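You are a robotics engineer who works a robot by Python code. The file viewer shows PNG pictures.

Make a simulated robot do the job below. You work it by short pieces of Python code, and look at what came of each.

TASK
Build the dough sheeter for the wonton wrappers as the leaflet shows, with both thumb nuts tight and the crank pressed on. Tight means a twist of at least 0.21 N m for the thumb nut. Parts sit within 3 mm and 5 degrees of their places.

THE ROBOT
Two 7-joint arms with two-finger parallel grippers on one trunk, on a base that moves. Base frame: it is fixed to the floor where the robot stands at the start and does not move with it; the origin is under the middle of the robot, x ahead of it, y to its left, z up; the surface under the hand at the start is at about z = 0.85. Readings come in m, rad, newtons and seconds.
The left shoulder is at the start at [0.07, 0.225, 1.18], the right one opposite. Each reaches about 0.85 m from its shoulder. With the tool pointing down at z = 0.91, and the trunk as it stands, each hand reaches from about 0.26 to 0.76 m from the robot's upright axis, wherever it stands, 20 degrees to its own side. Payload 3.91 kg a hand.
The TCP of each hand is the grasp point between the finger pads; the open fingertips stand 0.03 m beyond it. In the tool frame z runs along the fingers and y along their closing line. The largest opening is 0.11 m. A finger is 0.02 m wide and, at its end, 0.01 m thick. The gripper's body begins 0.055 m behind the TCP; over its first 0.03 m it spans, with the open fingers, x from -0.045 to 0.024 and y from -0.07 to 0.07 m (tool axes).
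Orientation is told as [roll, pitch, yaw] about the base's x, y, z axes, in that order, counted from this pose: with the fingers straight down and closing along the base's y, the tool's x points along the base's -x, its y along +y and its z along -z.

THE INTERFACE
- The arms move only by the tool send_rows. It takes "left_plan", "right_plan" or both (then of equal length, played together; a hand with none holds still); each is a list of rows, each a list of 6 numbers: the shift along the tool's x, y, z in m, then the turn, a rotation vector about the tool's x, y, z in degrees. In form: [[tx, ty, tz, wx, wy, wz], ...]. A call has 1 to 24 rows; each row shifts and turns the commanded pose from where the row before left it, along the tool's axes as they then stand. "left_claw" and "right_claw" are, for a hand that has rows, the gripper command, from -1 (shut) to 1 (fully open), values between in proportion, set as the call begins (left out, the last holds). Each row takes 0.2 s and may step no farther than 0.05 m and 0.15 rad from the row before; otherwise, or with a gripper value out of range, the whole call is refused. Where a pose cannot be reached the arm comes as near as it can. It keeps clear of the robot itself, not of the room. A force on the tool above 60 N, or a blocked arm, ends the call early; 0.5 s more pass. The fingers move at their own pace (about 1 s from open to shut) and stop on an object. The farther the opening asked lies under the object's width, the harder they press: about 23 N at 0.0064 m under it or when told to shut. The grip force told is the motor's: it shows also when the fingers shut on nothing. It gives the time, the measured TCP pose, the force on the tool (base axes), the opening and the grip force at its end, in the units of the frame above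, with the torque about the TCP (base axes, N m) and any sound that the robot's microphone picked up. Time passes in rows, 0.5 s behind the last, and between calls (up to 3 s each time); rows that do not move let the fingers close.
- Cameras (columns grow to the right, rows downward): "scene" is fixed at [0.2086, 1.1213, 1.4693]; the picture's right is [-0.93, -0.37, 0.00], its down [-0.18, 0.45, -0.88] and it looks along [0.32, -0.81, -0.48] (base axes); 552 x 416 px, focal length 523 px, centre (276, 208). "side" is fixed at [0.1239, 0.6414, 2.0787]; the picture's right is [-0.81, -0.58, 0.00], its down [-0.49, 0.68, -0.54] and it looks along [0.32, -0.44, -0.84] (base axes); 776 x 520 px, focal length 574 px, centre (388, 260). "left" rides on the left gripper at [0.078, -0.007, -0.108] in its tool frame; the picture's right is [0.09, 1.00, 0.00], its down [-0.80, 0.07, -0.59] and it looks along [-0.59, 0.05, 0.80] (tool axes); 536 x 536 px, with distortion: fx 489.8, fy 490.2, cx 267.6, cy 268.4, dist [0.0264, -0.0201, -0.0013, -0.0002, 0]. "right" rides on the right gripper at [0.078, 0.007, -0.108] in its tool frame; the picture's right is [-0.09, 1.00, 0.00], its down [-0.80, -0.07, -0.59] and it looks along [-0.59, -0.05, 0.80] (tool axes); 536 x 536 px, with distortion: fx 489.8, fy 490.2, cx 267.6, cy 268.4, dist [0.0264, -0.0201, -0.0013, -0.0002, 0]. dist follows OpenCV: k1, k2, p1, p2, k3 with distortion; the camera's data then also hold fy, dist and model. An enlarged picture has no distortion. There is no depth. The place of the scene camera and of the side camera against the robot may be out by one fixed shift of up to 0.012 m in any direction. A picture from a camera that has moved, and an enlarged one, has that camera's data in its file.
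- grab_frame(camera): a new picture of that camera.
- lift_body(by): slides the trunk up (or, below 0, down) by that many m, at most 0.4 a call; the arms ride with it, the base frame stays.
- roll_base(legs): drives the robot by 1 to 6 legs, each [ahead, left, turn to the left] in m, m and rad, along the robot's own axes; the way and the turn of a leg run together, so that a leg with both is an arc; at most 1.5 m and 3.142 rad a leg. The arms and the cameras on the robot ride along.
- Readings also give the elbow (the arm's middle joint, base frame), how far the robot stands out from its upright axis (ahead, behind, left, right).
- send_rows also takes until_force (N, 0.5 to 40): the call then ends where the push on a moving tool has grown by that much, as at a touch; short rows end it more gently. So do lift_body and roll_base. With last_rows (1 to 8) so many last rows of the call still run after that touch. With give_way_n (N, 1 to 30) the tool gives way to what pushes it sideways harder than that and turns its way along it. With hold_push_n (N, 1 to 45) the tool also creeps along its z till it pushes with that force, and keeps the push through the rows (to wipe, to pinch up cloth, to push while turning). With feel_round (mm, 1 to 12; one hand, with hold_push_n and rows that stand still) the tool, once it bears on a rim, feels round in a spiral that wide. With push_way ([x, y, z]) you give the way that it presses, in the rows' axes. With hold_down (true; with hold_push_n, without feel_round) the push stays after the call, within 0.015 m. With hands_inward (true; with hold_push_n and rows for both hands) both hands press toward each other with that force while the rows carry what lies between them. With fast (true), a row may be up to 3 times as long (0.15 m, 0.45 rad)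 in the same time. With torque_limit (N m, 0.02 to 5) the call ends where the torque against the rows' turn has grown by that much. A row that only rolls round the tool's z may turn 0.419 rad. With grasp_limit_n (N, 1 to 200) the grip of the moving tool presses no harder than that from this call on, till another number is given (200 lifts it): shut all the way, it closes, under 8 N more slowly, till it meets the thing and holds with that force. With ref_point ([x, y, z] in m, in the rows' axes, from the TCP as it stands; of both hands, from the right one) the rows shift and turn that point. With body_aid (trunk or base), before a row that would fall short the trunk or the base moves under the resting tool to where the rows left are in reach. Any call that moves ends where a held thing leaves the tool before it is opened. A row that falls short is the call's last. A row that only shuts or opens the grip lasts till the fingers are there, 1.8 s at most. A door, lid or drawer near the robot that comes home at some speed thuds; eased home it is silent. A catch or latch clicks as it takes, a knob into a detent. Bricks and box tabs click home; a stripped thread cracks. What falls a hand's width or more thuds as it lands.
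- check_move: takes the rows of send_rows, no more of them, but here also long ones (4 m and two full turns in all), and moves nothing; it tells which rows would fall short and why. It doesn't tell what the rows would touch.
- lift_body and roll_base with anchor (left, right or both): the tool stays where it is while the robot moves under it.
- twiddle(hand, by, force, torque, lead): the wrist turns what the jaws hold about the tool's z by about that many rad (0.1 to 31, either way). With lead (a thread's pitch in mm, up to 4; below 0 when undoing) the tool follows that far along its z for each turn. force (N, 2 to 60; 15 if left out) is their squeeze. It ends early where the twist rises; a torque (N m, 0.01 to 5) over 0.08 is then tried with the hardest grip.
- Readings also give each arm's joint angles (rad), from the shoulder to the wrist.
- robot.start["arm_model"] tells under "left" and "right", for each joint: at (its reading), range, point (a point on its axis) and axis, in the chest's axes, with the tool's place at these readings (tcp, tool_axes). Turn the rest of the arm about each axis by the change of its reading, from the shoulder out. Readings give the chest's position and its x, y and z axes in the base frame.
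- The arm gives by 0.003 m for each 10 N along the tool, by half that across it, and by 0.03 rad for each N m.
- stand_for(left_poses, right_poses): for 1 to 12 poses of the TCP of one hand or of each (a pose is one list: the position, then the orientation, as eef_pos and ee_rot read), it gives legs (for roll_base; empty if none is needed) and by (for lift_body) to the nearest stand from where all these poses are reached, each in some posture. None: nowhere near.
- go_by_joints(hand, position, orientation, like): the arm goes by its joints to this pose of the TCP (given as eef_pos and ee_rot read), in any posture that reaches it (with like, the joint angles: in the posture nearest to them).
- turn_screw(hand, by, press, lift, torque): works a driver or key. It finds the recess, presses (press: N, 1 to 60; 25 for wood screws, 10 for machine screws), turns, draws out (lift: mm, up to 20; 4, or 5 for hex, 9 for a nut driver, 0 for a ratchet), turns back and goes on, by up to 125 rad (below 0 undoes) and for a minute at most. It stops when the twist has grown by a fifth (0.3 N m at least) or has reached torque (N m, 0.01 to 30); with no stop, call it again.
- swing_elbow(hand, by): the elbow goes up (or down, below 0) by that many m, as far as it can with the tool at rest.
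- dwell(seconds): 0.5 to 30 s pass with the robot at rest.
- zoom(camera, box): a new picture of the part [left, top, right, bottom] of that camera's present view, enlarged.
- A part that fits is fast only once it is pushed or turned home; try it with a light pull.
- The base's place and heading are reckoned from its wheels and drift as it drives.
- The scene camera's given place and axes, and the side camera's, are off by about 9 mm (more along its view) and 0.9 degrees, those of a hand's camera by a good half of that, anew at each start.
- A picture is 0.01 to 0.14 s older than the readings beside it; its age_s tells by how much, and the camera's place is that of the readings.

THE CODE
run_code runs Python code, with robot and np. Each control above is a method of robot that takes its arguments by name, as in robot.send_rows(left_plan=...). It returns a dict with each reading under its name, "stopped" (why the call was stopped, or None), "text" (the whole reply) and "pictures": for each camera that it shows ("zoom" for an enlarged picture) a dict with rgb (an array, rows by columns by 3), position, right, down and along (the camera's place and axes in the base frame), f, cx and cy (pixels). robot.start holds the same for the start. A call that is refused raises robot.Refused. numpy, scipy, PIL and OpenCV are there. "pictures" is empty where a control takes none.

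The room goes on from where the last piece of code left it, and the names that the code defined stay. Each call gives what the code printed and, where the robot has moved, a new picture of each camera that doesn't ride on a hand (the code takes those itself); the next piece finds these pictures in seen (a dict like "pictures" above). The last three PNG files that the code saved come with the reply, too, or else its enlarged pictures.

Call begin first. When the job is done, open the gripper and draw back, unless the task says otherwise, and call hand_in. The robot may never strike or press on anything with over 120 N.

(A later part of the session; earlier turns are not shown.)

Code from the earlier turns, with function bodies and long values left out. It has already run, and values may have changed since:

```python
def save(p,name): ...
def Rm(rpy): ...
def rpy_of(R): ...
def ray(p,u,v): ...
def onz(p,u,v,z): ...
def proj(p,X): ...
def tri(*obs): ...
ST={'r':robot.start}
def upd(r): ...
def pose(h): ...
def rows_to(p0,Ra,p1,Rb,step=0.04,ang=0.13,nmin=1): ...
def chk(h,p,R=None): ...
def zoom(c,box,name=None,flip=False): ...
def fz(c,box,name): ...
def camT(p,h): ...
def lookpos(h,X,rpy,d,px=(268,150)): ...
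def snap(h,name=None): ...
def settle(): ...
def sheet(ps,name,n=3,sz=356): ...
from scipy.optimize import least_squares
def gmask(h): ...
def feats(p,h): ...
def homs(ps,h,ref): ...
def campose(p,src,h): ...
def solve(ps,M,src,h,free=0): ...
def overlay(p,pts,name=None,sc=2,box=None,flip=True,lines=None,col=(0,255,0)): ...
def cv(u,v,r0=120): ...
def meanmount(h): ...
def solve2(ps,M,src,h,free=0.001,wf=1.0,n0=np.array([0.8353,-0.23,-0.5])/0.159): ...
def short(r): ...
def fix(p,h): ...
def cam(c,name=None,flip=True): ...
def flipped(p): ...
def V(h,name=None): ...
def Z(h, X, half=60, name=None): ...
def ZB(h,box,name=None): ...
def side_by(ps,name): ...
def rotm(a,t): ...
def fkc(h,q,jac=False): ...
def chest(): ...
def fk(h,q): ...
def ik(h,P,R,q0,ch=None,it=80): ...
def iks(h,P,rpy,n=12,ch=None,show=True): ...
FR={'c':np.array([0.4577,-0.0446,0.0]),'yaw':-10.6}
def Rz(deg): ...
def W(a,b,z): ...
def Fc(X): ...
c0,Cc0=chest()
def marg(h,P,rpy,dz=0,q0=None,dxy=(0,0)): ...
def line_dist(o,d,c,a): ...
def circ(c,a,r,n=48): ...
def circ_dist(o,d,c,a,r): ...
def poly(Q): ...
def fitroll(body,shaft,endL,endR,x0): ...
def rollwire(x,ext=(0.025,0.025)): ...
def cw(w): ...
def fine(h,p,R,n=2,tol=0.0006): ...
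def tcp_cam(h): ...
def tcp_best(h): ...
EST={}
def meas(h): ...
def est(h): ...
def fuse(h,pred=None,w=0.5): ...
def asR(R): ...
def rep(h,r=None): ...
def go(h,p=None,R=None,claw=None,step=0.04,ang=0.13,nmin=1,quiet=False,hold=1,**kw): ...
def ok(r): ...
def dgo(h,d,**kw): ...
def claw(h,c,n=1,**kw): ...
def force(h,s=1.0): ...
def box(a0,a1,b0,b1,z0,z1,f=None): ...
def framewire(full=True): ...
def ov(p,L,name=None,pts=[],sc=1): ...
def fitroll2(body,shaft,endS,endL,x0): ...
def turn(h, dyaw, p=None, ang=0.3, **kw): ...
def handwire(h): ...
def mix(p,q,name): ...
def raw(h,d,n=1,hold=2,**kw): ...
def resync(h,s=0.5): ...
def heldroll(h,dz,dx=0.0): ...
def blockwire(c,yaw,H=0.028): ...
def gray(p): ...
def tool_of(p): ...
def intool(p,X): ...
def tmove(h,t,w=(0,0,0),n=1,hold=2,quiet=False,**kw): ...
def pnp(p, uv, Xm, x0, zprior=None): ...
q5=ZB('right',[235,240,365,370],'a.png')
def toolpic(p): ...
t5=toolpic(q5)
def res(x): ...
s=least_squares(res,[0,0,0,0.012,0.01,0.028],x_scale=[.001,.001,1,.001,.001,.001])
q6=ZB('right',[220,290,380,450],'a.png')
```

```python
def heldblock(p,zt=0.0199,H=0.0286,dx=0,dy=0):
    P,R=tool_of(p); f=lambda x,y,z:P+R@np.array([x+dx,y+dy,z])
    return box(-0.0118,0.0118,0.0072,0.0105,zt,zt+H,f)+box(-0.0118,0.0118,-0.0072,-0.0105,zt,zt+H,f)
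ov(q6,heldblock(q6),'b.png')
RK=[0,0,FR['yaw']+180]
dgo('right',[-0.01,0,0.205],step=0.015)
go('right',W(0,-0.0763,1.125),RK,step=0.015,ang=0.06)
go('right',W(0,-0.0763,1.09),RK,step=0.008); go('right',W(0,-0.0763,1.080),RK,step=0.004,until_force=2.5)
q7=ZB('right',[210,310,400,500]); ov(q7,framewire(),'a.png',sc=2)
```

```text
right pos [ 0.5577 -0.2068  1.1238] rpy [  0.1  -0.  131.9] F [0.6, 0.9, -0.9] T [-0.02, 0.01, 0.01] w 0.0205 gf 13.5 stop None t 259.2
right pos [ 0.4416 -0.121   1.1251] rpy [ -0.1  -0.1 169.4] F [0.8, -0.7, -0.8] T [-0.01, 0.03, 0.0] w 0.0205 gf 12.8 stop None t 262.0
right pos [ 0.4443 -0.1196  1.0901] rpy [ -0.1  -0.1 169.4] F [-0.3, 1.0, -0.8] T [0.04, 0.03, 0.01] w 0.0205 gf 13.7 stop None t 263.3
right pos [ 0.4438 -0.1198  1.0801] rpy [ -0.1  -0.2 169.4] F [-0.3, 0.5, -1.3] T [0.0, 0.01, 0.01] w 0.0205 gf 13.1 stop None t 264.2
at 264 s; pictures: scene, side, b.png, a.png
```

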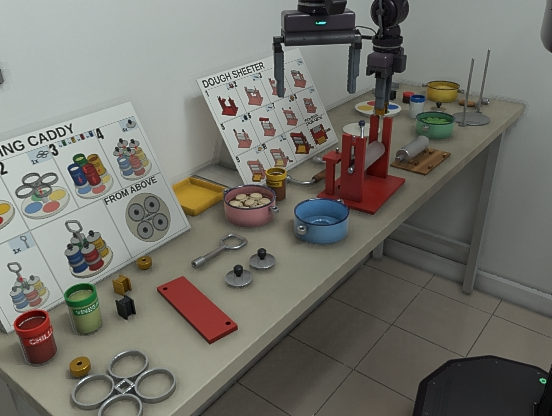

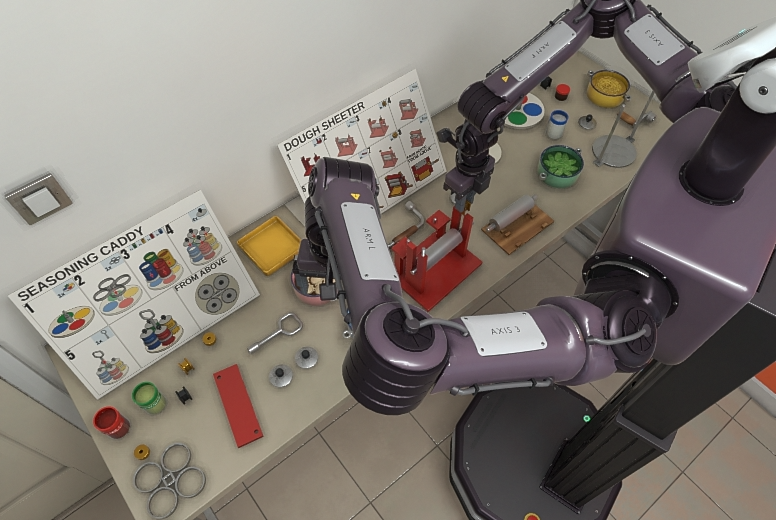

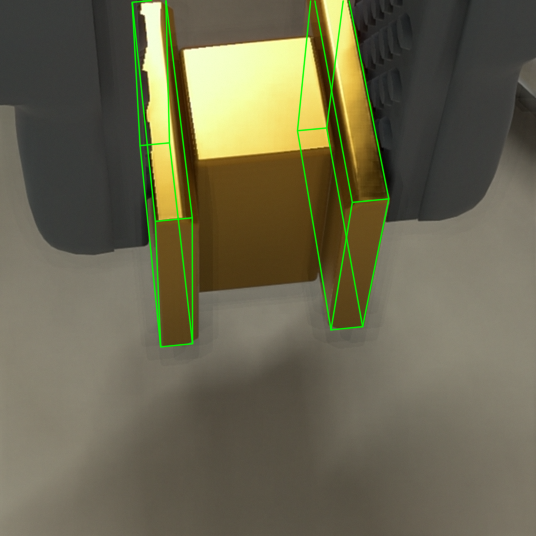

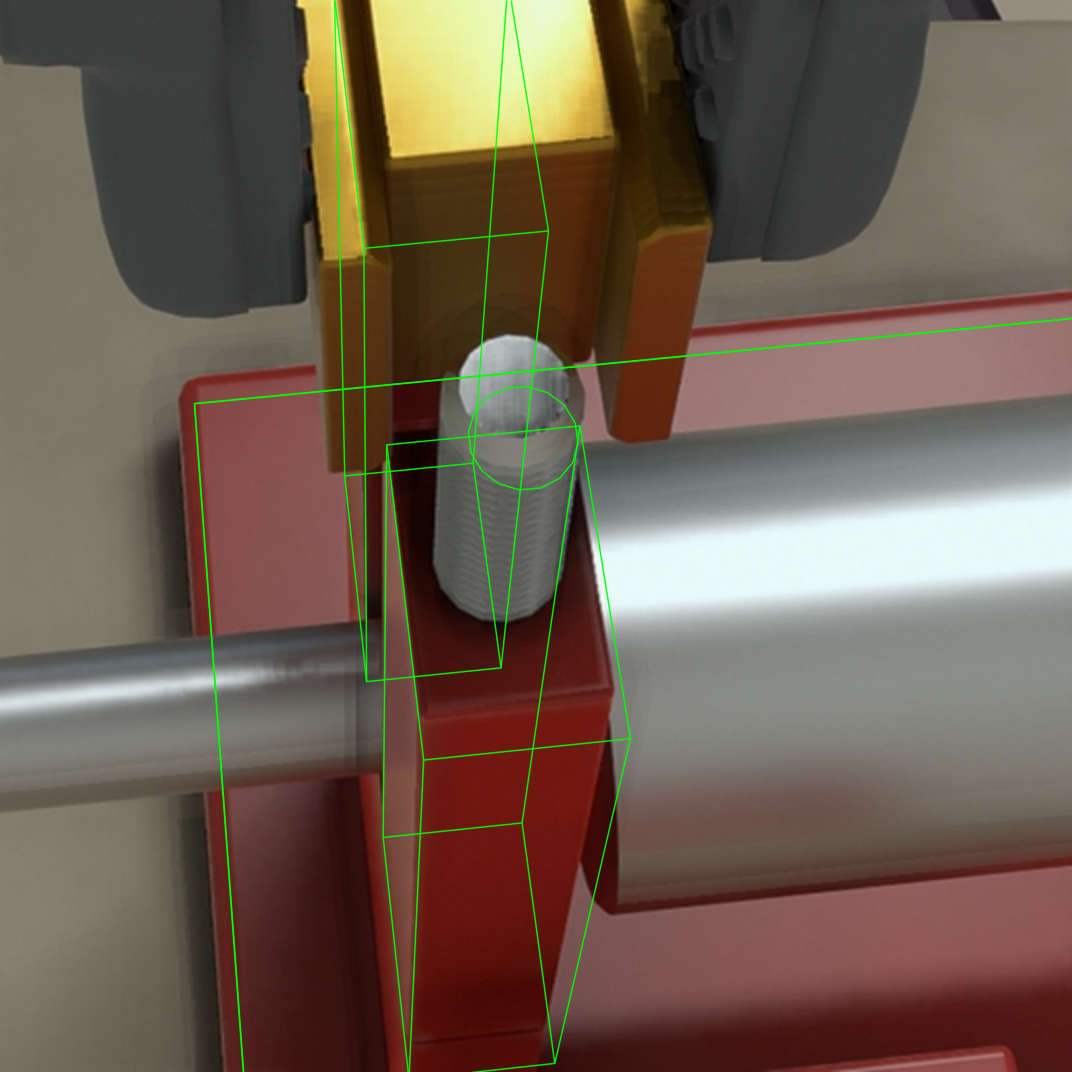

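```python
rl=[0,-28,FR['yaw']-90]
P=lookpos('left',W(0,-0.07,1.03),rl,0.40,(268,190)); print(P,Fc(P),marg('left',P,rl))
go('left',P+[0.01,0.08,0.02],rl,step=0.02,ang=0.08); go('left',P,rl,step=0.015)
l4=Z('left',W(0,-0.07,1.035),42); ov(l4,framewire(),'a.png',sc=2)
```

```text
[0.4739 0.0938 1.1988] [-0.0096  0.139   1.1988] 0.44
left pos [0.4847 0.1731 1.2187] rpy [  -0.   -27.9 -100.6] F [-0.1, -0.2, -0.8] T [0.02, -0.01, 0.01] w 0.1096 gf 0.0 stop None t 267.4
left pos [0.4724 0.0918 1.1983] rpy [  -0.2  -27.8 -100.6] F [0.0, 0.8, 0.3] T [-0.01, -0.02, 0.02] w 0.1096 gf 0.1 stop None t 269.2
at 269 s; pictures: scene, side, a.png
```

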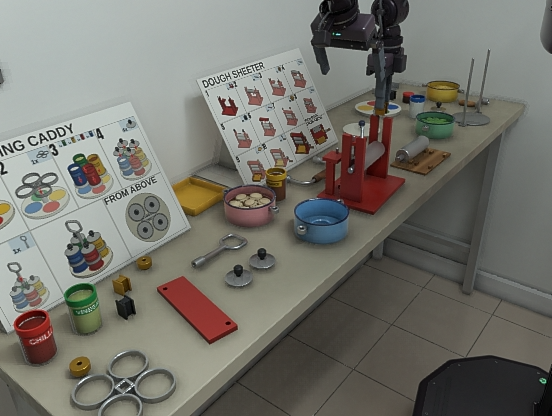

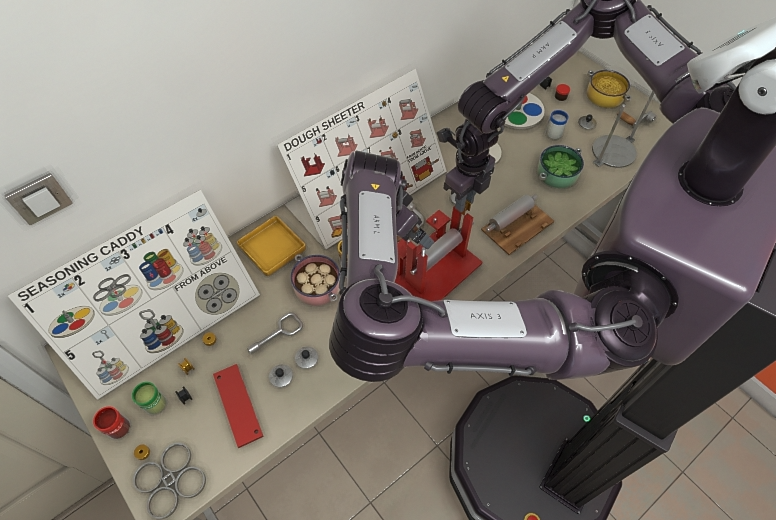

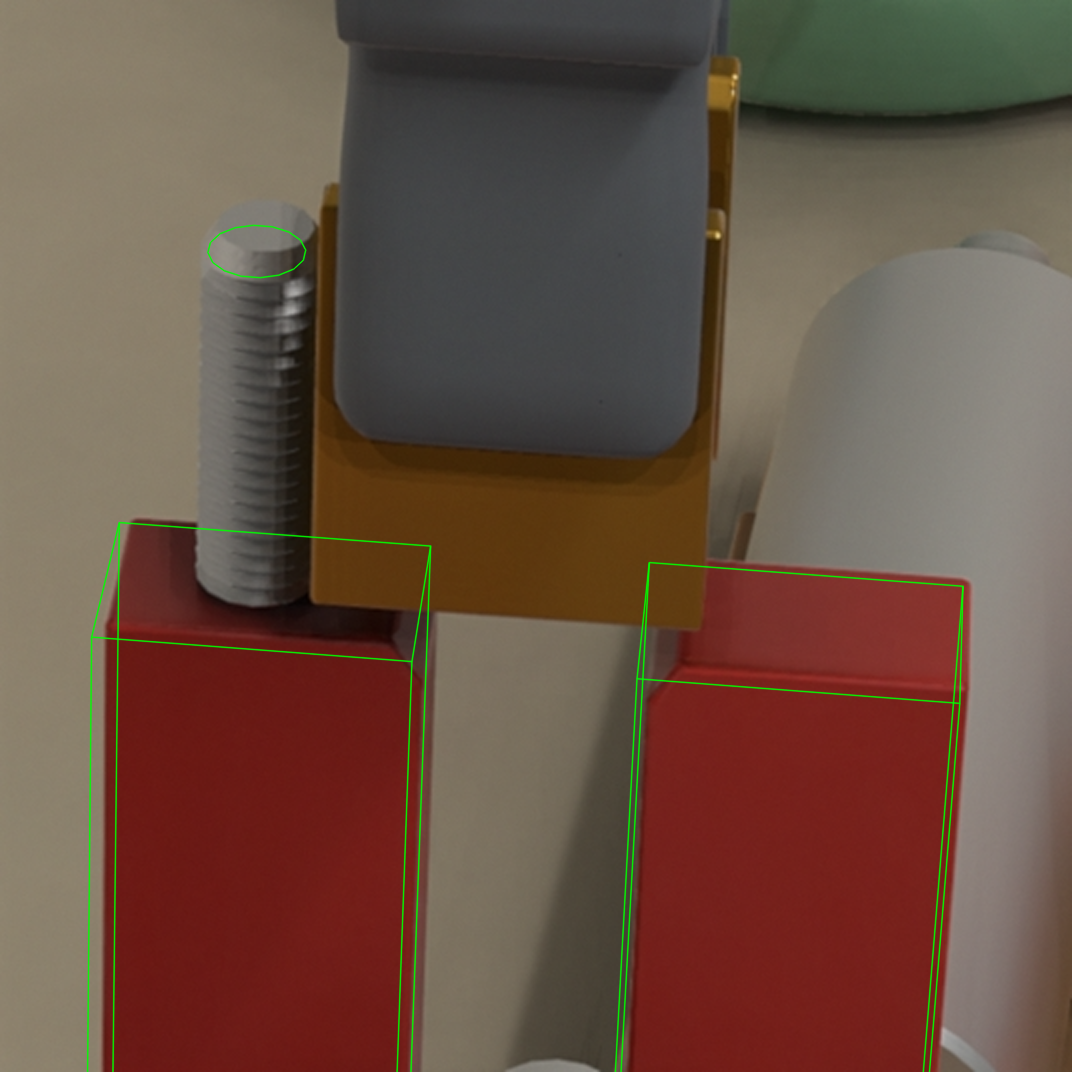

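```python
def fmove(h,da,db,dz,n=1,hold=2,**kw):
    d=Rz(FR['yaw'])@np.array([da,db,dz]); return tmove(h,est(h)[1].T@d,n=n,hold=hold,**kw)
fmove('right',-0.0018,-0.0005,-0.001)
r=fmove('right',0,0,-0.014,n=10,until_force=2.5)
l4=Z('left',W(0,-0.07,1.03),42,'a.png'); q7=ZB('right',[210,310,400,500],'b.png')
```

```text
right pos [ 0.4422 -0.1199  1.0788] rpy [ -0.1  -0.1 169.3] F [-0.28, 0.11, -0.88] T [0.02, 0.04, -0.01] w 0.0205 gf 13.6 stop None t 269.8
right pos [ 0.4428 -0.1197  1.0647] rpy [ -0.1  -0.1 169.4] F [-0.54, -0.15, -1.23] T [-0.02, -0.03, 0.02] w 0.0205 gf 13.4 stop None t 272.8
at 273 s; pictures: scene, side, a.png, b.png
```

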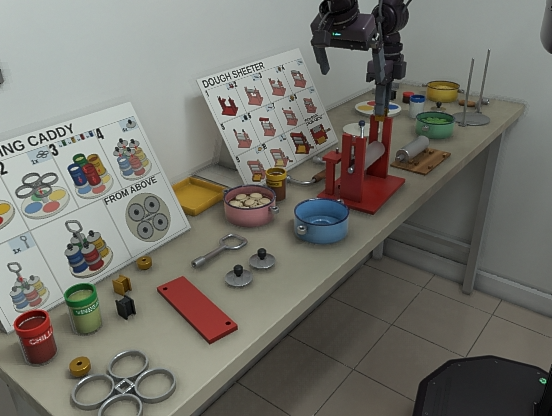

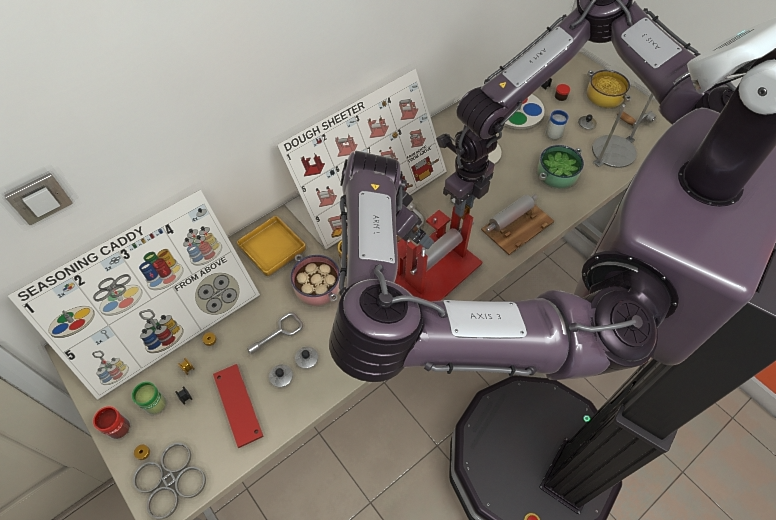

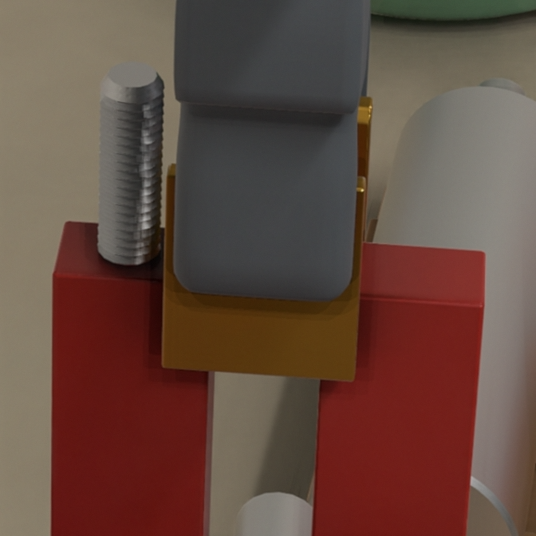

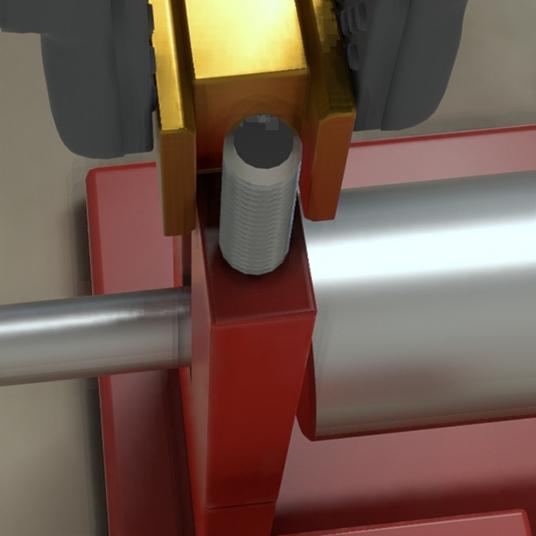

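```python
r=fmove('right',-0.0003,0,-0.054,n=16,until_force=3)
if ok(r): r=fmove('right',0,0,-0.016,n=14,until_force=3)
force('right')
l4=Z('left',W(0,-0.07,0.985),50,'a.png'); q7=V('right','b.png')
```

```text
right pos [ 0.4425 -0.1201  1.0242] rpy [ -0.1  -0.2 169.4] F [-0.9, 0.1, -1.8] T [0.01, 0.03, -0.03] w 0.0205 gf 13.1 stop stopped in row 14 (right hand): the force on the tool changed by as much as was asked; the commanded pose now lies on the row's line, as far along as the tool got t 276.1
   !! stopped in row 14 (right hand): the force on the tool changed by as much as was asked; the commanded pose now lies on the row's line, as far along as the tool got
right mean F [-1.3, -0.73, -0.74] T [0.0, 0.04, 0.0] w 0.0205
at 277 s; pictures: scene, side, a.png, b.png
```

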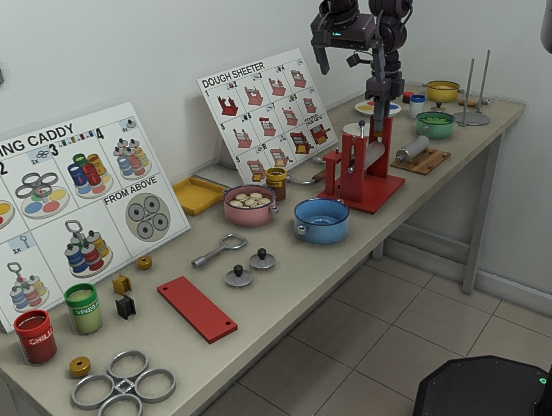

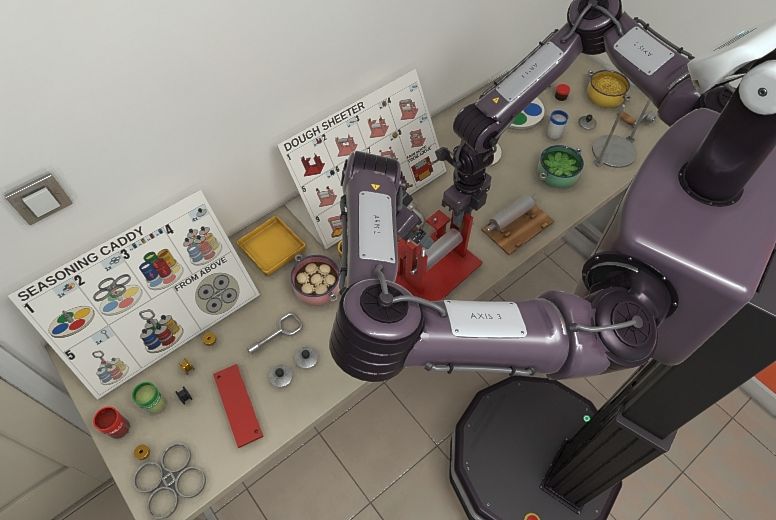

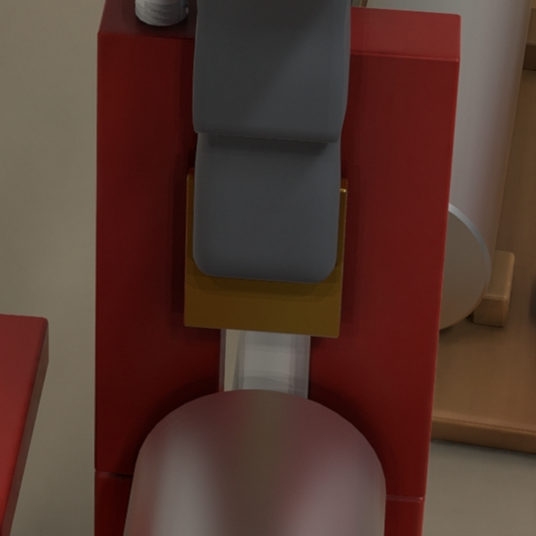

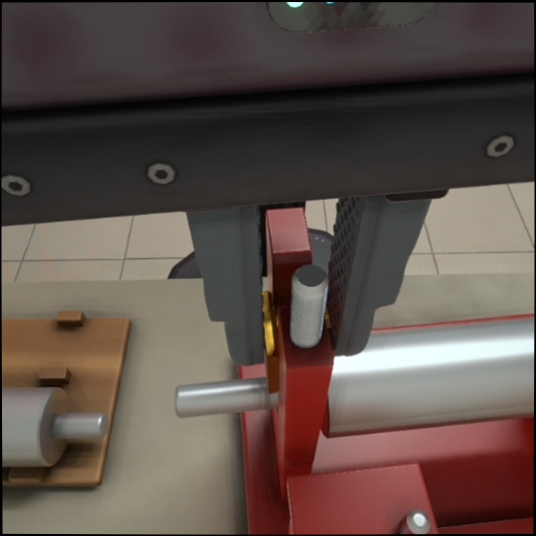

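```python
fmove('right',-0.0005,-0.0002,0)
r=fmove('right',0,0,-0.030,n=20,until_force=4)
force('right')
l4=Z('left',W(0,-0.07,0.975),50,'a.png'); q7=ZB('right',[190,280,380,470],'b.png')
```

```text
right pos [ 0.4421 -0.1202  1.0242] rpy [ -0.1  -0.1 169.4] F [-0.75, -0.83, -1.14] T [-0.02, -0.01, 0.02] w 0.0205 gf 13.2 stop None t 277.9
right pos [ 0.4428 -0.1188  1.0003] rpy [  0.   -0.2 169.4] F [0.0, -2.0, -1.1] T [-0.08, 0.02, -0.01] w 0.0205 gf 12.9 stop stopped in row 18 (right hand): the force on the tool changed by as much as was asked; the commanded pose now lies on the row's line, as far along as the tool got t 281.9
   !! stopped in row 18 (right hand): the force on the tool changed by as much as was asked; the commanded pose now lies on the row's line, as far along as the tool got
right mean F [0.1, -2.01, -0.78] T [-0.07, -0.03, 0.02] w 0.0205
at 283 s; pictures: scene, side, a.png, b.png
```

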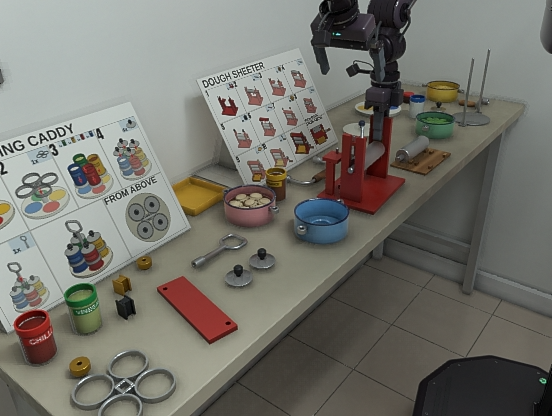

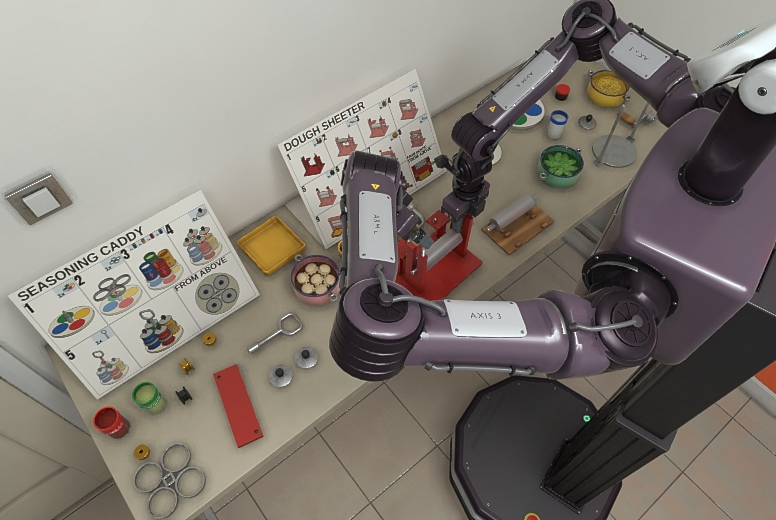

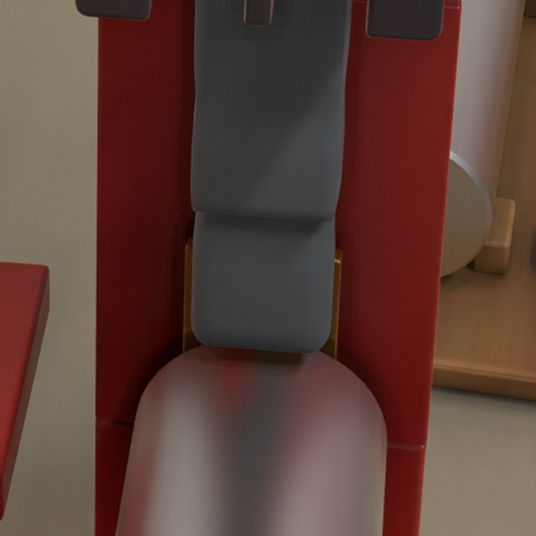

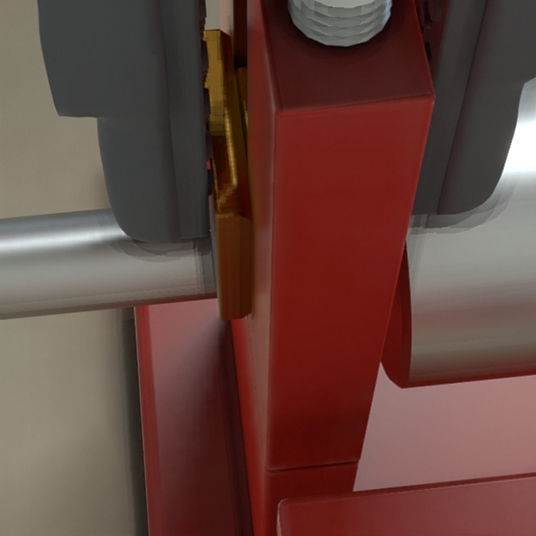

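```python
claw('right',cw(0.030),2,grasp_limit_n=200)
r=fmove('right',0,-0.0005,0.07,n=10,until_force=5)
go('right',W(0.0,-0.16,1.14),RK,step=0.02)
l5=Z('left',W(0,-0.07,0.975),50); ov(l5,box(-0.0118,0.0118,-0.0658,-0.069,0.952,0.9806),'a.png')
q8=Z('right',W(0,-0.076,0.975),70,'b.png')
```

```text
right pos [ 0.4428 -0.1186  1.0003] rpy [ -0.1   0.1 169.4] F [-0.15, -1.18, -0.42] T [-0.01, 0.05, -0.01] w 0.03 gf 0.1 stop None t 283.9
right pos [ 0.443  -0.1185  1.0706] rpy [ -0.    0.2 169.4] F [0.07, -0.01, 0.24] T [0.03, 0.01, 0.0] w 0.03 gf 0.1 stop None t 287.3
right pos [ 0.4275 -0.202   1.1397] rpy [ -0.1   0.1 169.4] F [-1.4, 0.4, 0.5] T [0.03, -0.02, 0.03] w 0.03 gf 0.1 stop None t 289.1
at 289 s; pictures: scene, side, a.png, b.png
```

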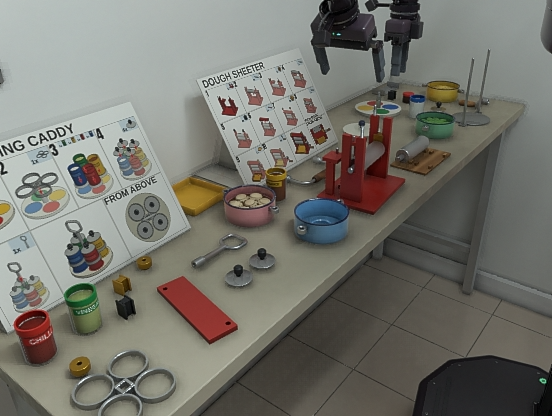

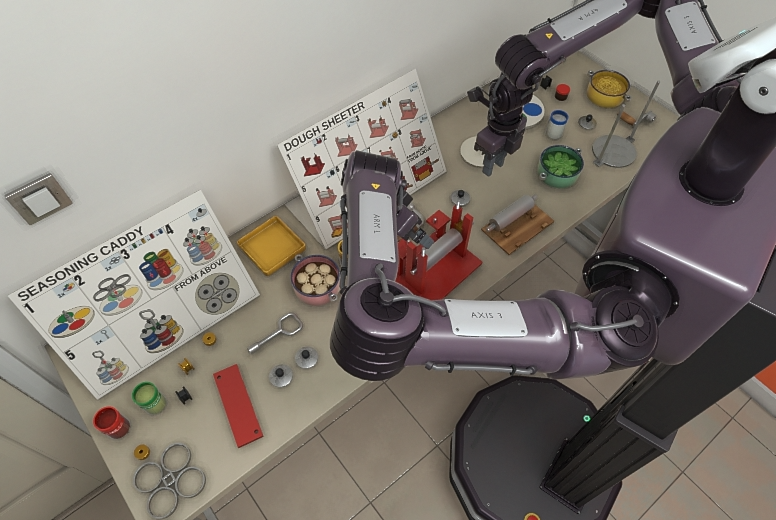

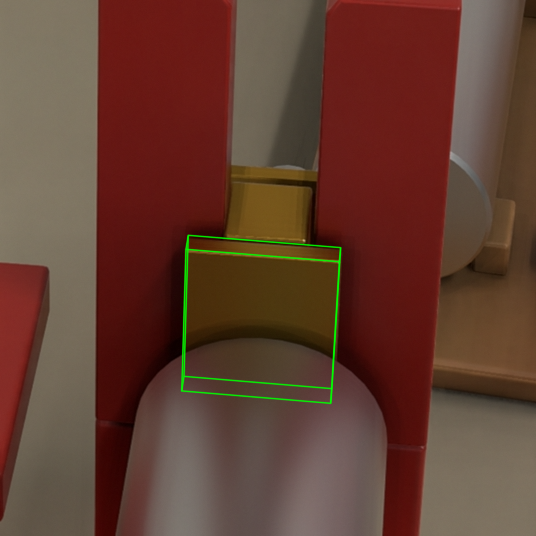

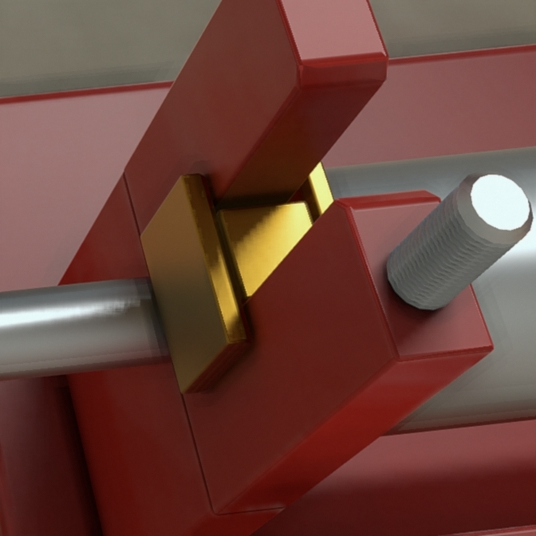

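```python
go('right',[0.42,-0.25,1.18],[0,0,100],step=0.03,claw=1)
go('left',[0.50,0.25,1.22],[0,0,-50],step=0.03)
X=np.array([0.74,0.52,0.86]); rl=[0,-5,5]
P=lookpos('left',X,rl,0.48,(268,150)); print(P,marg('left',P,rl))
go('left',P,rl,step=0.03)
u1=V('left','a.png')
```

```text
right pos [ 0.421  -0.2506  1.1803] rpy [ -0.   -0.3 100.2] F [-0.5, 0.3, 0.2] T [0.01, 0.0, 0.02] w 0.1101 gf 0.1 stop None t 291.7
left pos [0.5004 0.2495 1.2202] rpy [  0.1   0.  -50. ] F [0.2, -0.6, 0.8] T [-0.04, -0.01, 0.01] w 0.1096 gf 0.1 stop None t 294.0
[0.6046 0.4982 1.1835] 0.16
left pos [0.6054 0.4985 1.1825] rpy [ 0.1 -5.   4.9] F [0.9, -0.2, 0.3] T [0.03, 0.01, -0.01] w 0.1096 gf 0.1 stop None t 297.0
at 297 s; pictures: scene, side, a.png
```

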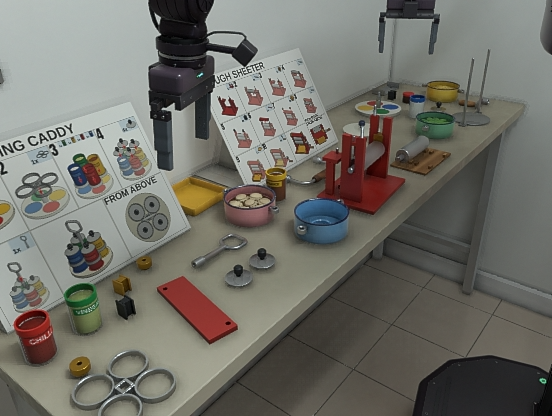

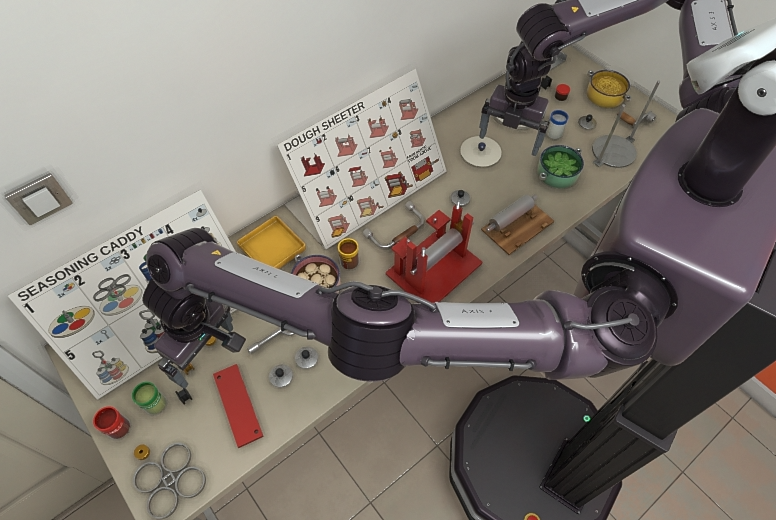

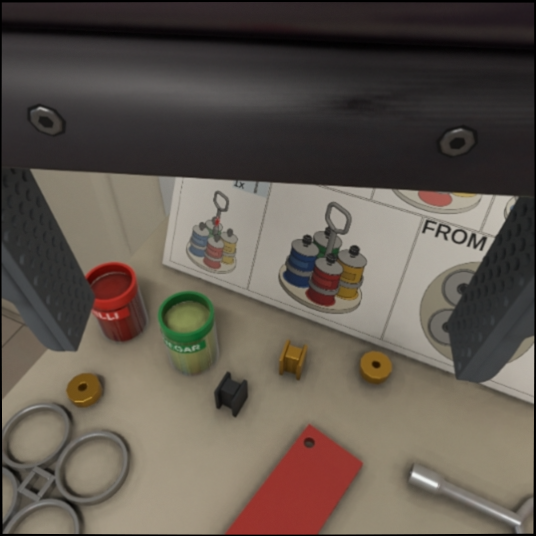

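```python
u2=ZB('left',[200,320,400,520],'a.png')
PT=dict(brass=onz(u1,293,353,0.879),black=onz(u1,231,388,0.882),nut1=onz(u1,376,364,0.868),nut2=onz(u1,83,387,0.868),green=onz(u1,187,313,0.92),pl1=onz(u1,310,425,0.859),pl2=onz(u1,363,463,0.859),leaf1=onz(u1,163,263,0.853),leaf2=onz(u1,534,402,0.853),ring=onz(u1,38,436,0.856))
for k,v in PT.items(): print(k,v)
def chest_at(x,y,hd,z): return (np.array([x,y,z])+Rz(hd)@[0.005,0,0],Rz(hd)@Cc0)
qL=ST['r']['left_joint angles']; qR=ST['r']['right_joint angles']
def mg(h,P,yaw,ch):
    best=-9
    for q0 in ([qL,[2.2,0.4,-2.2,1.2,-1.0,0.5,0.5]] if h=='left' else [qR,[2.0,0.3,-2.0,1.7,-1.1,0.3,0.3]]):
        q,e,m=ik(h,P,Rm(np.radians([0,0,yaw])),q0,ch,it=40); best=max(best,m if e<0.002 else -e)
        if best>0: break
    return round(float(best),2)
tg=[('left',PT['brass']+[0,0,0.02],-20),('left',PT['black']+[0,0,0.02],-30),('left',PT['nut1']+[0,0,0.02],-20),('left',PT['nut2']+[0,0,0.02],-20),('left',PT['nut2']+[0,0,0.17],-20),('left',[0.82,0.13,0.89],-20),('left',W(0,0.076,1.0),-10),('left',W(0,0.076,1.13),-10),('left',W(0,-0.076,1.08),-10),('right',W(0,0,1.0),80),('right',[0.38,-0.298,0.9],74)]
for st in [(0.10,0.20,-5,1.30),(0.12,0.22,-14,1.30),(0.12,0.22,0,1.30),(0.14,0.28,-14,1.30),(0.14,0.28,-14,1.38),(0.15,0.25,-5,1.36)]:
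    ch=chest_at(*st); print(st,'edge dist %.3f'%(0.33-0.967*st[0]+0.254*st[1]),[mg(h,P,y,ch) for h,P,y in tg])
```

```text
brass [0.7755 0.4997 0.879 ]
black [0.7285 0.5491 0.882 ]
nut1 [0.7837 0.4203 0.868 ]
nut2 [0.7138 0.6856 0.868 ]
green [0.7753 0.5981 0.92  ]
pl1 [0.7167 0.4757 0.859 ]
pl2 [0.6909 0.4279 0.859 ]
leaf1 [0.8873 0.6667 0.853 ]
leaf2 [0.7771 0.271  0.853 ]
ring [0.6677 0.7108 0.856 ]
(0.1, 0.2, -5, 1.3) edge dist 0.284 [0.07, 0.33, -0.01, 0.14, 0.16, -0.34, -0.01, -0.04, -0.26, 0.23, 0.36]
(0.12, 0.22, -14, 1.3) edge dist 0.270 [0.32, 0.33, 0.33, 0.36, 0.06, -0.32, -0.08, -0.11, -0.17, 0.28, 0.33]
(0.12, 0.22, 0, 1.3) edge dist 0.270 [0.12, 0.33, -0.02, 0.35, 0.17, -0.31, -0.01, -0.03, -0.35, 0.13, 0.41]
(0.14, 0.28, -14, 1.3) edge dist 0.266 [0.32, 0.33, 0.32, 0.36, 0.04, -0.33, -0.07, -0.1, -0.33, 0.21, 0.34]
(0.14, 0.28, -14, 1.38) edge dist 0.266 [0.42, 0.46, 0.41, 0.52, 0.2, -0.33, -0.01, -0.09, -0.34, 0.3, 0.57]
(0.15, 0.25, -5, 1.36) edge dist 0.248 [0.38, 0.41, 0.39, 0.45, 0.21, -0.33, -0.01, -0.08, -0.37, 0.23, 0.59]
at 297 s; pictures: a.png
```

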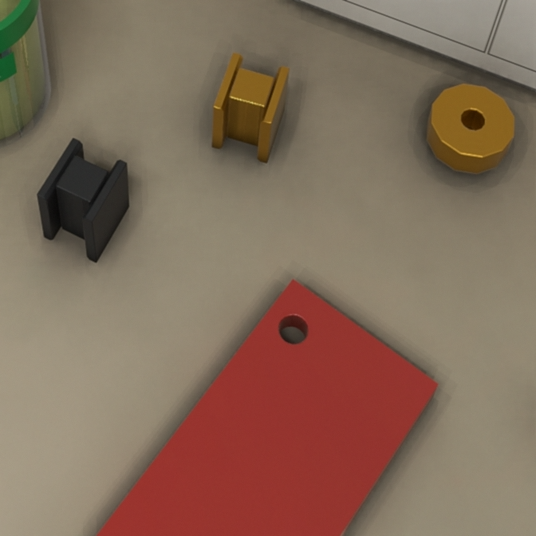

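```python
def mg(h,P,yaw,ch,full=False):
    best=-9;bq=None
    for q0 in ([[2.2,0.4,-2.2,1.2,-1.0,0.5,q7] for q7 in (0.5,-1.5,2.2)] if h=='left' else [[2.0,0.3,-2.0,1.7,-1.1,0.3,q7] for q7 in (0.3,2,-2)]):
        q,e,m=ik(h,P,Rm(np.radians([0,0,yaw])),q0,ch,it=40); v=m if e<0.002 else -e
        if v>best: best=v;bq=q
        if best>0.1: break
    return (round(float(best),2),bq.round(2)) if full else round(float(best),2)
tg=[('left',PT['brass']+[0,0,0.02],-10),('left',PT['nut1']+[0,0,0.02],-20),('left',PT['nut2']+[0,0,0.02],-20),('left',[0.80,0.13,0.89],-100),('left',W(0,0.076,1.0),170),('left',W(0,0.076,1.13),170),('left',W(0,-0.076,1.08),170),('left',W(0,0,1.06),-100),('right',W(0,0,1.0),80)]
for st in [(0.10,0.16,-20,1.34),(0.12,0.20,-14,1.34),(0.12,0.20,-22,1.34),(0.13,0.24,-22,1.34),(0.13,0.24,-30,1.34)]:
    ch=chest_at(*st); print(st,'edge dist %.3f'%(0.33-0.967*st[0]+0.254*st[1]),[mg(h,P,y,ch) for h,P,y in tg],mg('left',W(0,0.076,1.0),170,ch,True)[1])
def P6(P,yaw): return [*map(float,P),0,0,float(np.radians(yaw))]
r=robot.stand_for(left_poses=[P6(PT['brass']+[0,0,0.02],-10),P6(PT['nut1']+[0,0,0.02],-20),P6(PT['nut2']+[0,0,0.02],-20),P6(W(0,0.076,1.0),170),P6(W(0,0.076,1.12),170),P6(W(0,-0.076,1.08),170),P6(W(0,0,1.06),-100)],right_poses=[P6(W(0,0,1.0),80)])
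print(r['text'])
zoom('side',[400,330,700,520],'a.png')
```

```text
(0.1, 0.16, -20, 1.34) edge dist 0.274 [0.4, 0.4, 0.3, -0.16, 0.41, 0.4, 0.11, 0.36, 0.36] [ 1.81  0.16 -2.08  1.82 -1.06  0.12  0.23]
(0.12, 0.2, -14, 1.34) edge dist 0.265 [0.37, 0.37, 0.46, -0.3, 0.3, 0.35, -0.13, 0.1, 0.31] [ 1.77 -0.1  -2.03  1.62 -1.09  0.18  0.21]
(0.12, 0.2, -22, 1.34) edge dist 0.265 [0.4, 0.4, 0.52, -0.08, 0.4, 0.41, 0.0, 0.26, 0.35] [ 1.8   0.07 -2.06  1.76 -1.06  0.14  0.31]
(0.13, 0.24, -22, 1.34) edge dist 0.265 [0.4, 0.39, 0.51, -0.17, 0.34, 0.38, -0.12, 0.13, 0.33] [ 1.77 -0.06 -2.04  1.62 -1.08  0.18  0.31]
(0.13, 0.24, -30, 1.34) edge dist 0.265 [0.44, 0.43, 0.53, 0.29, 0.4, 0.4, 0.05, 0.31, 0.36] [ 1.8   0.11 -2.07  1.76 -1.07  0.14  0.4 ]
legs: [[0.225, 0.075, 0.0], [0.0, 0.0, -0.262]]
by: -0.3
at 297 s; pictures: scene, side, a.png
```

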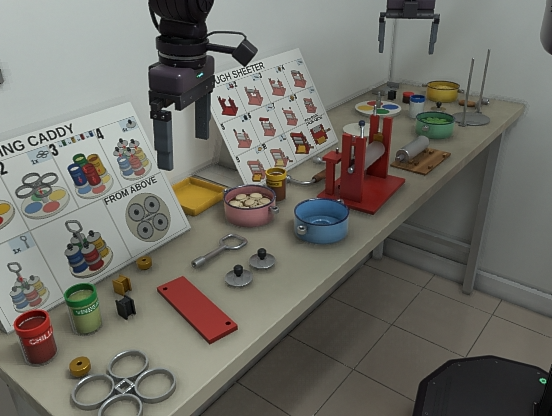

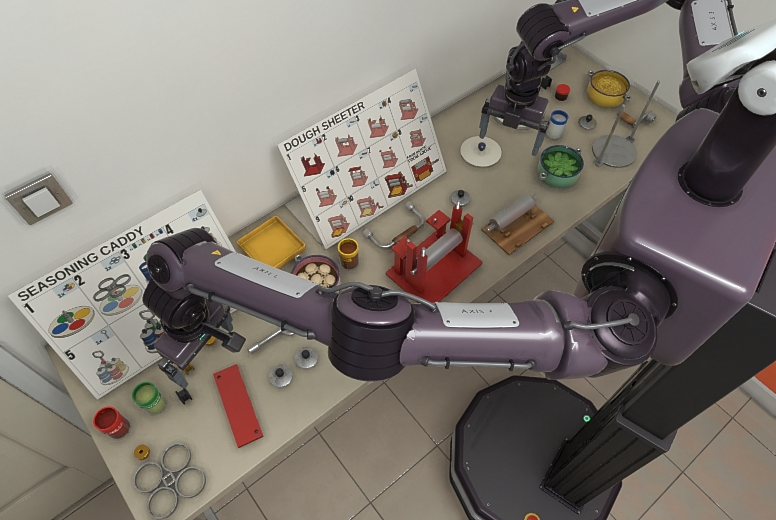

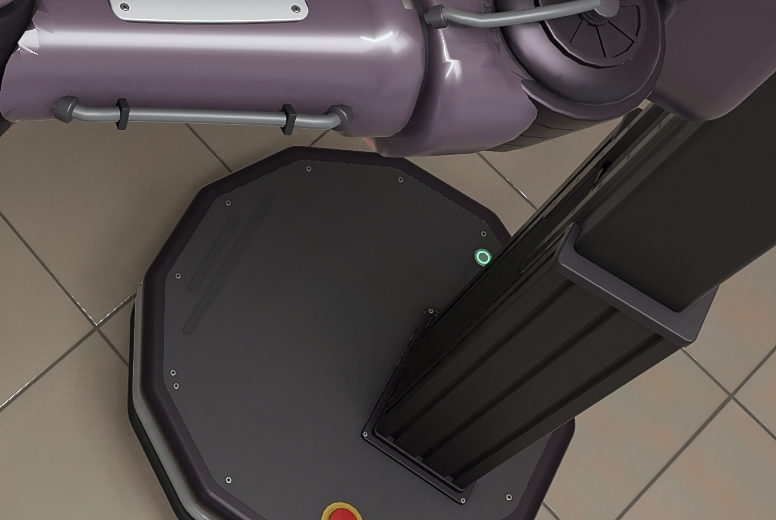

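```python
go('left',[0.45,0.28,1.25],[0,0,-40],step=0.03)
go('right',[0.40,-0.22,1.25],[0,0,100],step=0.03)
def drive(x,y,hd):
    x0,y0,h0=ST['r']['robot x, y, heading']; d=Rz(-np.degrees(h0))@[x-x0,y-y0,0]; dh=np.radians(hd)-h0
    legs=[]
    if np.hypot(d[0],d[1])>0.002: legs.append([float(d[0]),float(d[1]),0.0])
    if abs(dh)>0.005: legs.append([0.0,0.0,float(dh)])
    r=upd(robot.roll_base(legs=legs)); EST.clear(); print(r['robot x, y, heading'],r['stopped']); rep('left'); rep('right'); return r
drive(0.125,0.15,-18)
r=upd(robot.lift_body(by=-0.05)); EST.clear(); print(r['chest position'])
```

```text
left pos [0.4497 0.2805 1.2506] rpy [ -0.2  -0.  -40.1] F [-0.1, 0.9, 0.2] T [0.0, 0.02, 0.05] w 0.1096 gf 0.1 stop None t 299.7
right pos [ 0.4007 -0.2198  1.2505] rpy [  0.    0.2 100.2] F [-0.9, -0.1, -0.7] T [0.0, 0.01, 0.03] w 0.1101 gf 0.0 stop None t 300.9
[0.1289, 0.1475, -0.322] None
left pos [0.6437 0.2708 1.2521] rpy [ -0.3  -0.1 -58.7] F [-0.9, -0.3, 0.2] T [-0.01, 0.0, 0.01] w 0.1096 gf 0.0 stop None t 303.7
right pos [ 0.4376 -0.1867  1.2505] rpy [ 0.1  0.2 81.6] F [-0.5, 0.3, 0.1] T [0.01, -0.01, -0.03] w 0.1101 gf 0.0 stop None t 303.7
[0.1317, 0.1458, 1.3737]
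at 305 s; pictures: scene, side
```

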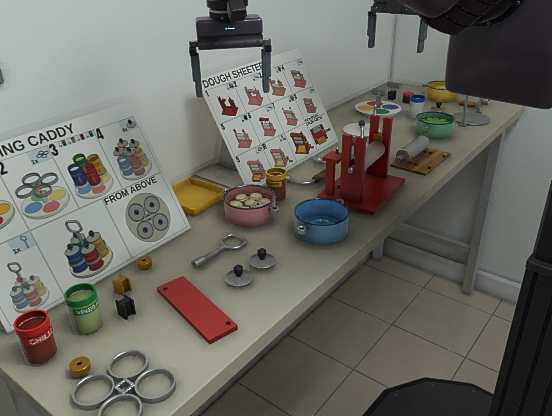

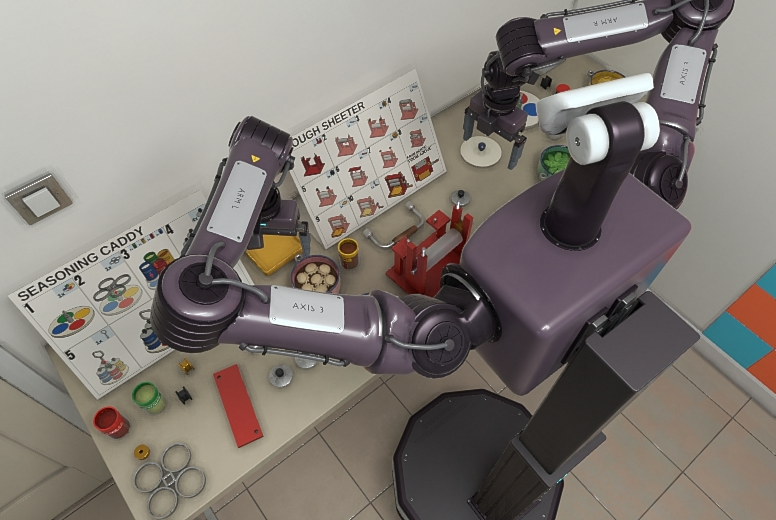

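```python
go('right',W(0,-0.03,1.17),[0,8,FR['yaw']+90],step=0.03)
w1=ZB('right',[190,210,490,510]); ov(w1,framewire(False),'a.png',sc=2)
X=PT['brass']; rl=[0,3,-5]
P=lookpos('left',X,rl,0.25,(268,170)); print(P,marg('left',P,rl))
go('left',P+[-0.04,-0.02,0.12],rl,step=0.03,claw=cw(0.04)); go('left',P,rl,step=0.02)
w2=Z('left',X,70,'b.png')
```

```text
right pos [ 0.4519 -0.0743  1.1695] rpy [-0.1  8.  79.3] F [-0.9, 0.3, -1.2] T [0.04, 0.0, -0.03] w 0.1101 gf 0.0 stop None t 306.4
[0.7538 0.499  0.9986] 0.22
left pos [0.7155 0.4809 1.1172] rpy [ 0.   2.9 -4.8] F [-0.5, -0.2, 1.0] T [-0.01, -0.02, -0.03] w 0.0402 gf 0.1 stop None t 309.2
left pos [0.7522 0.4976 1.0004] rpy [ 0.   2.9 -4.9] F [0.0, -0.7, -0.3] T [-0.02, 0.01, 0.0] w 0.0402 gf 0.0 stop None t 311.3
at 311 s; pictures: scene, side, a.png, b.png
```

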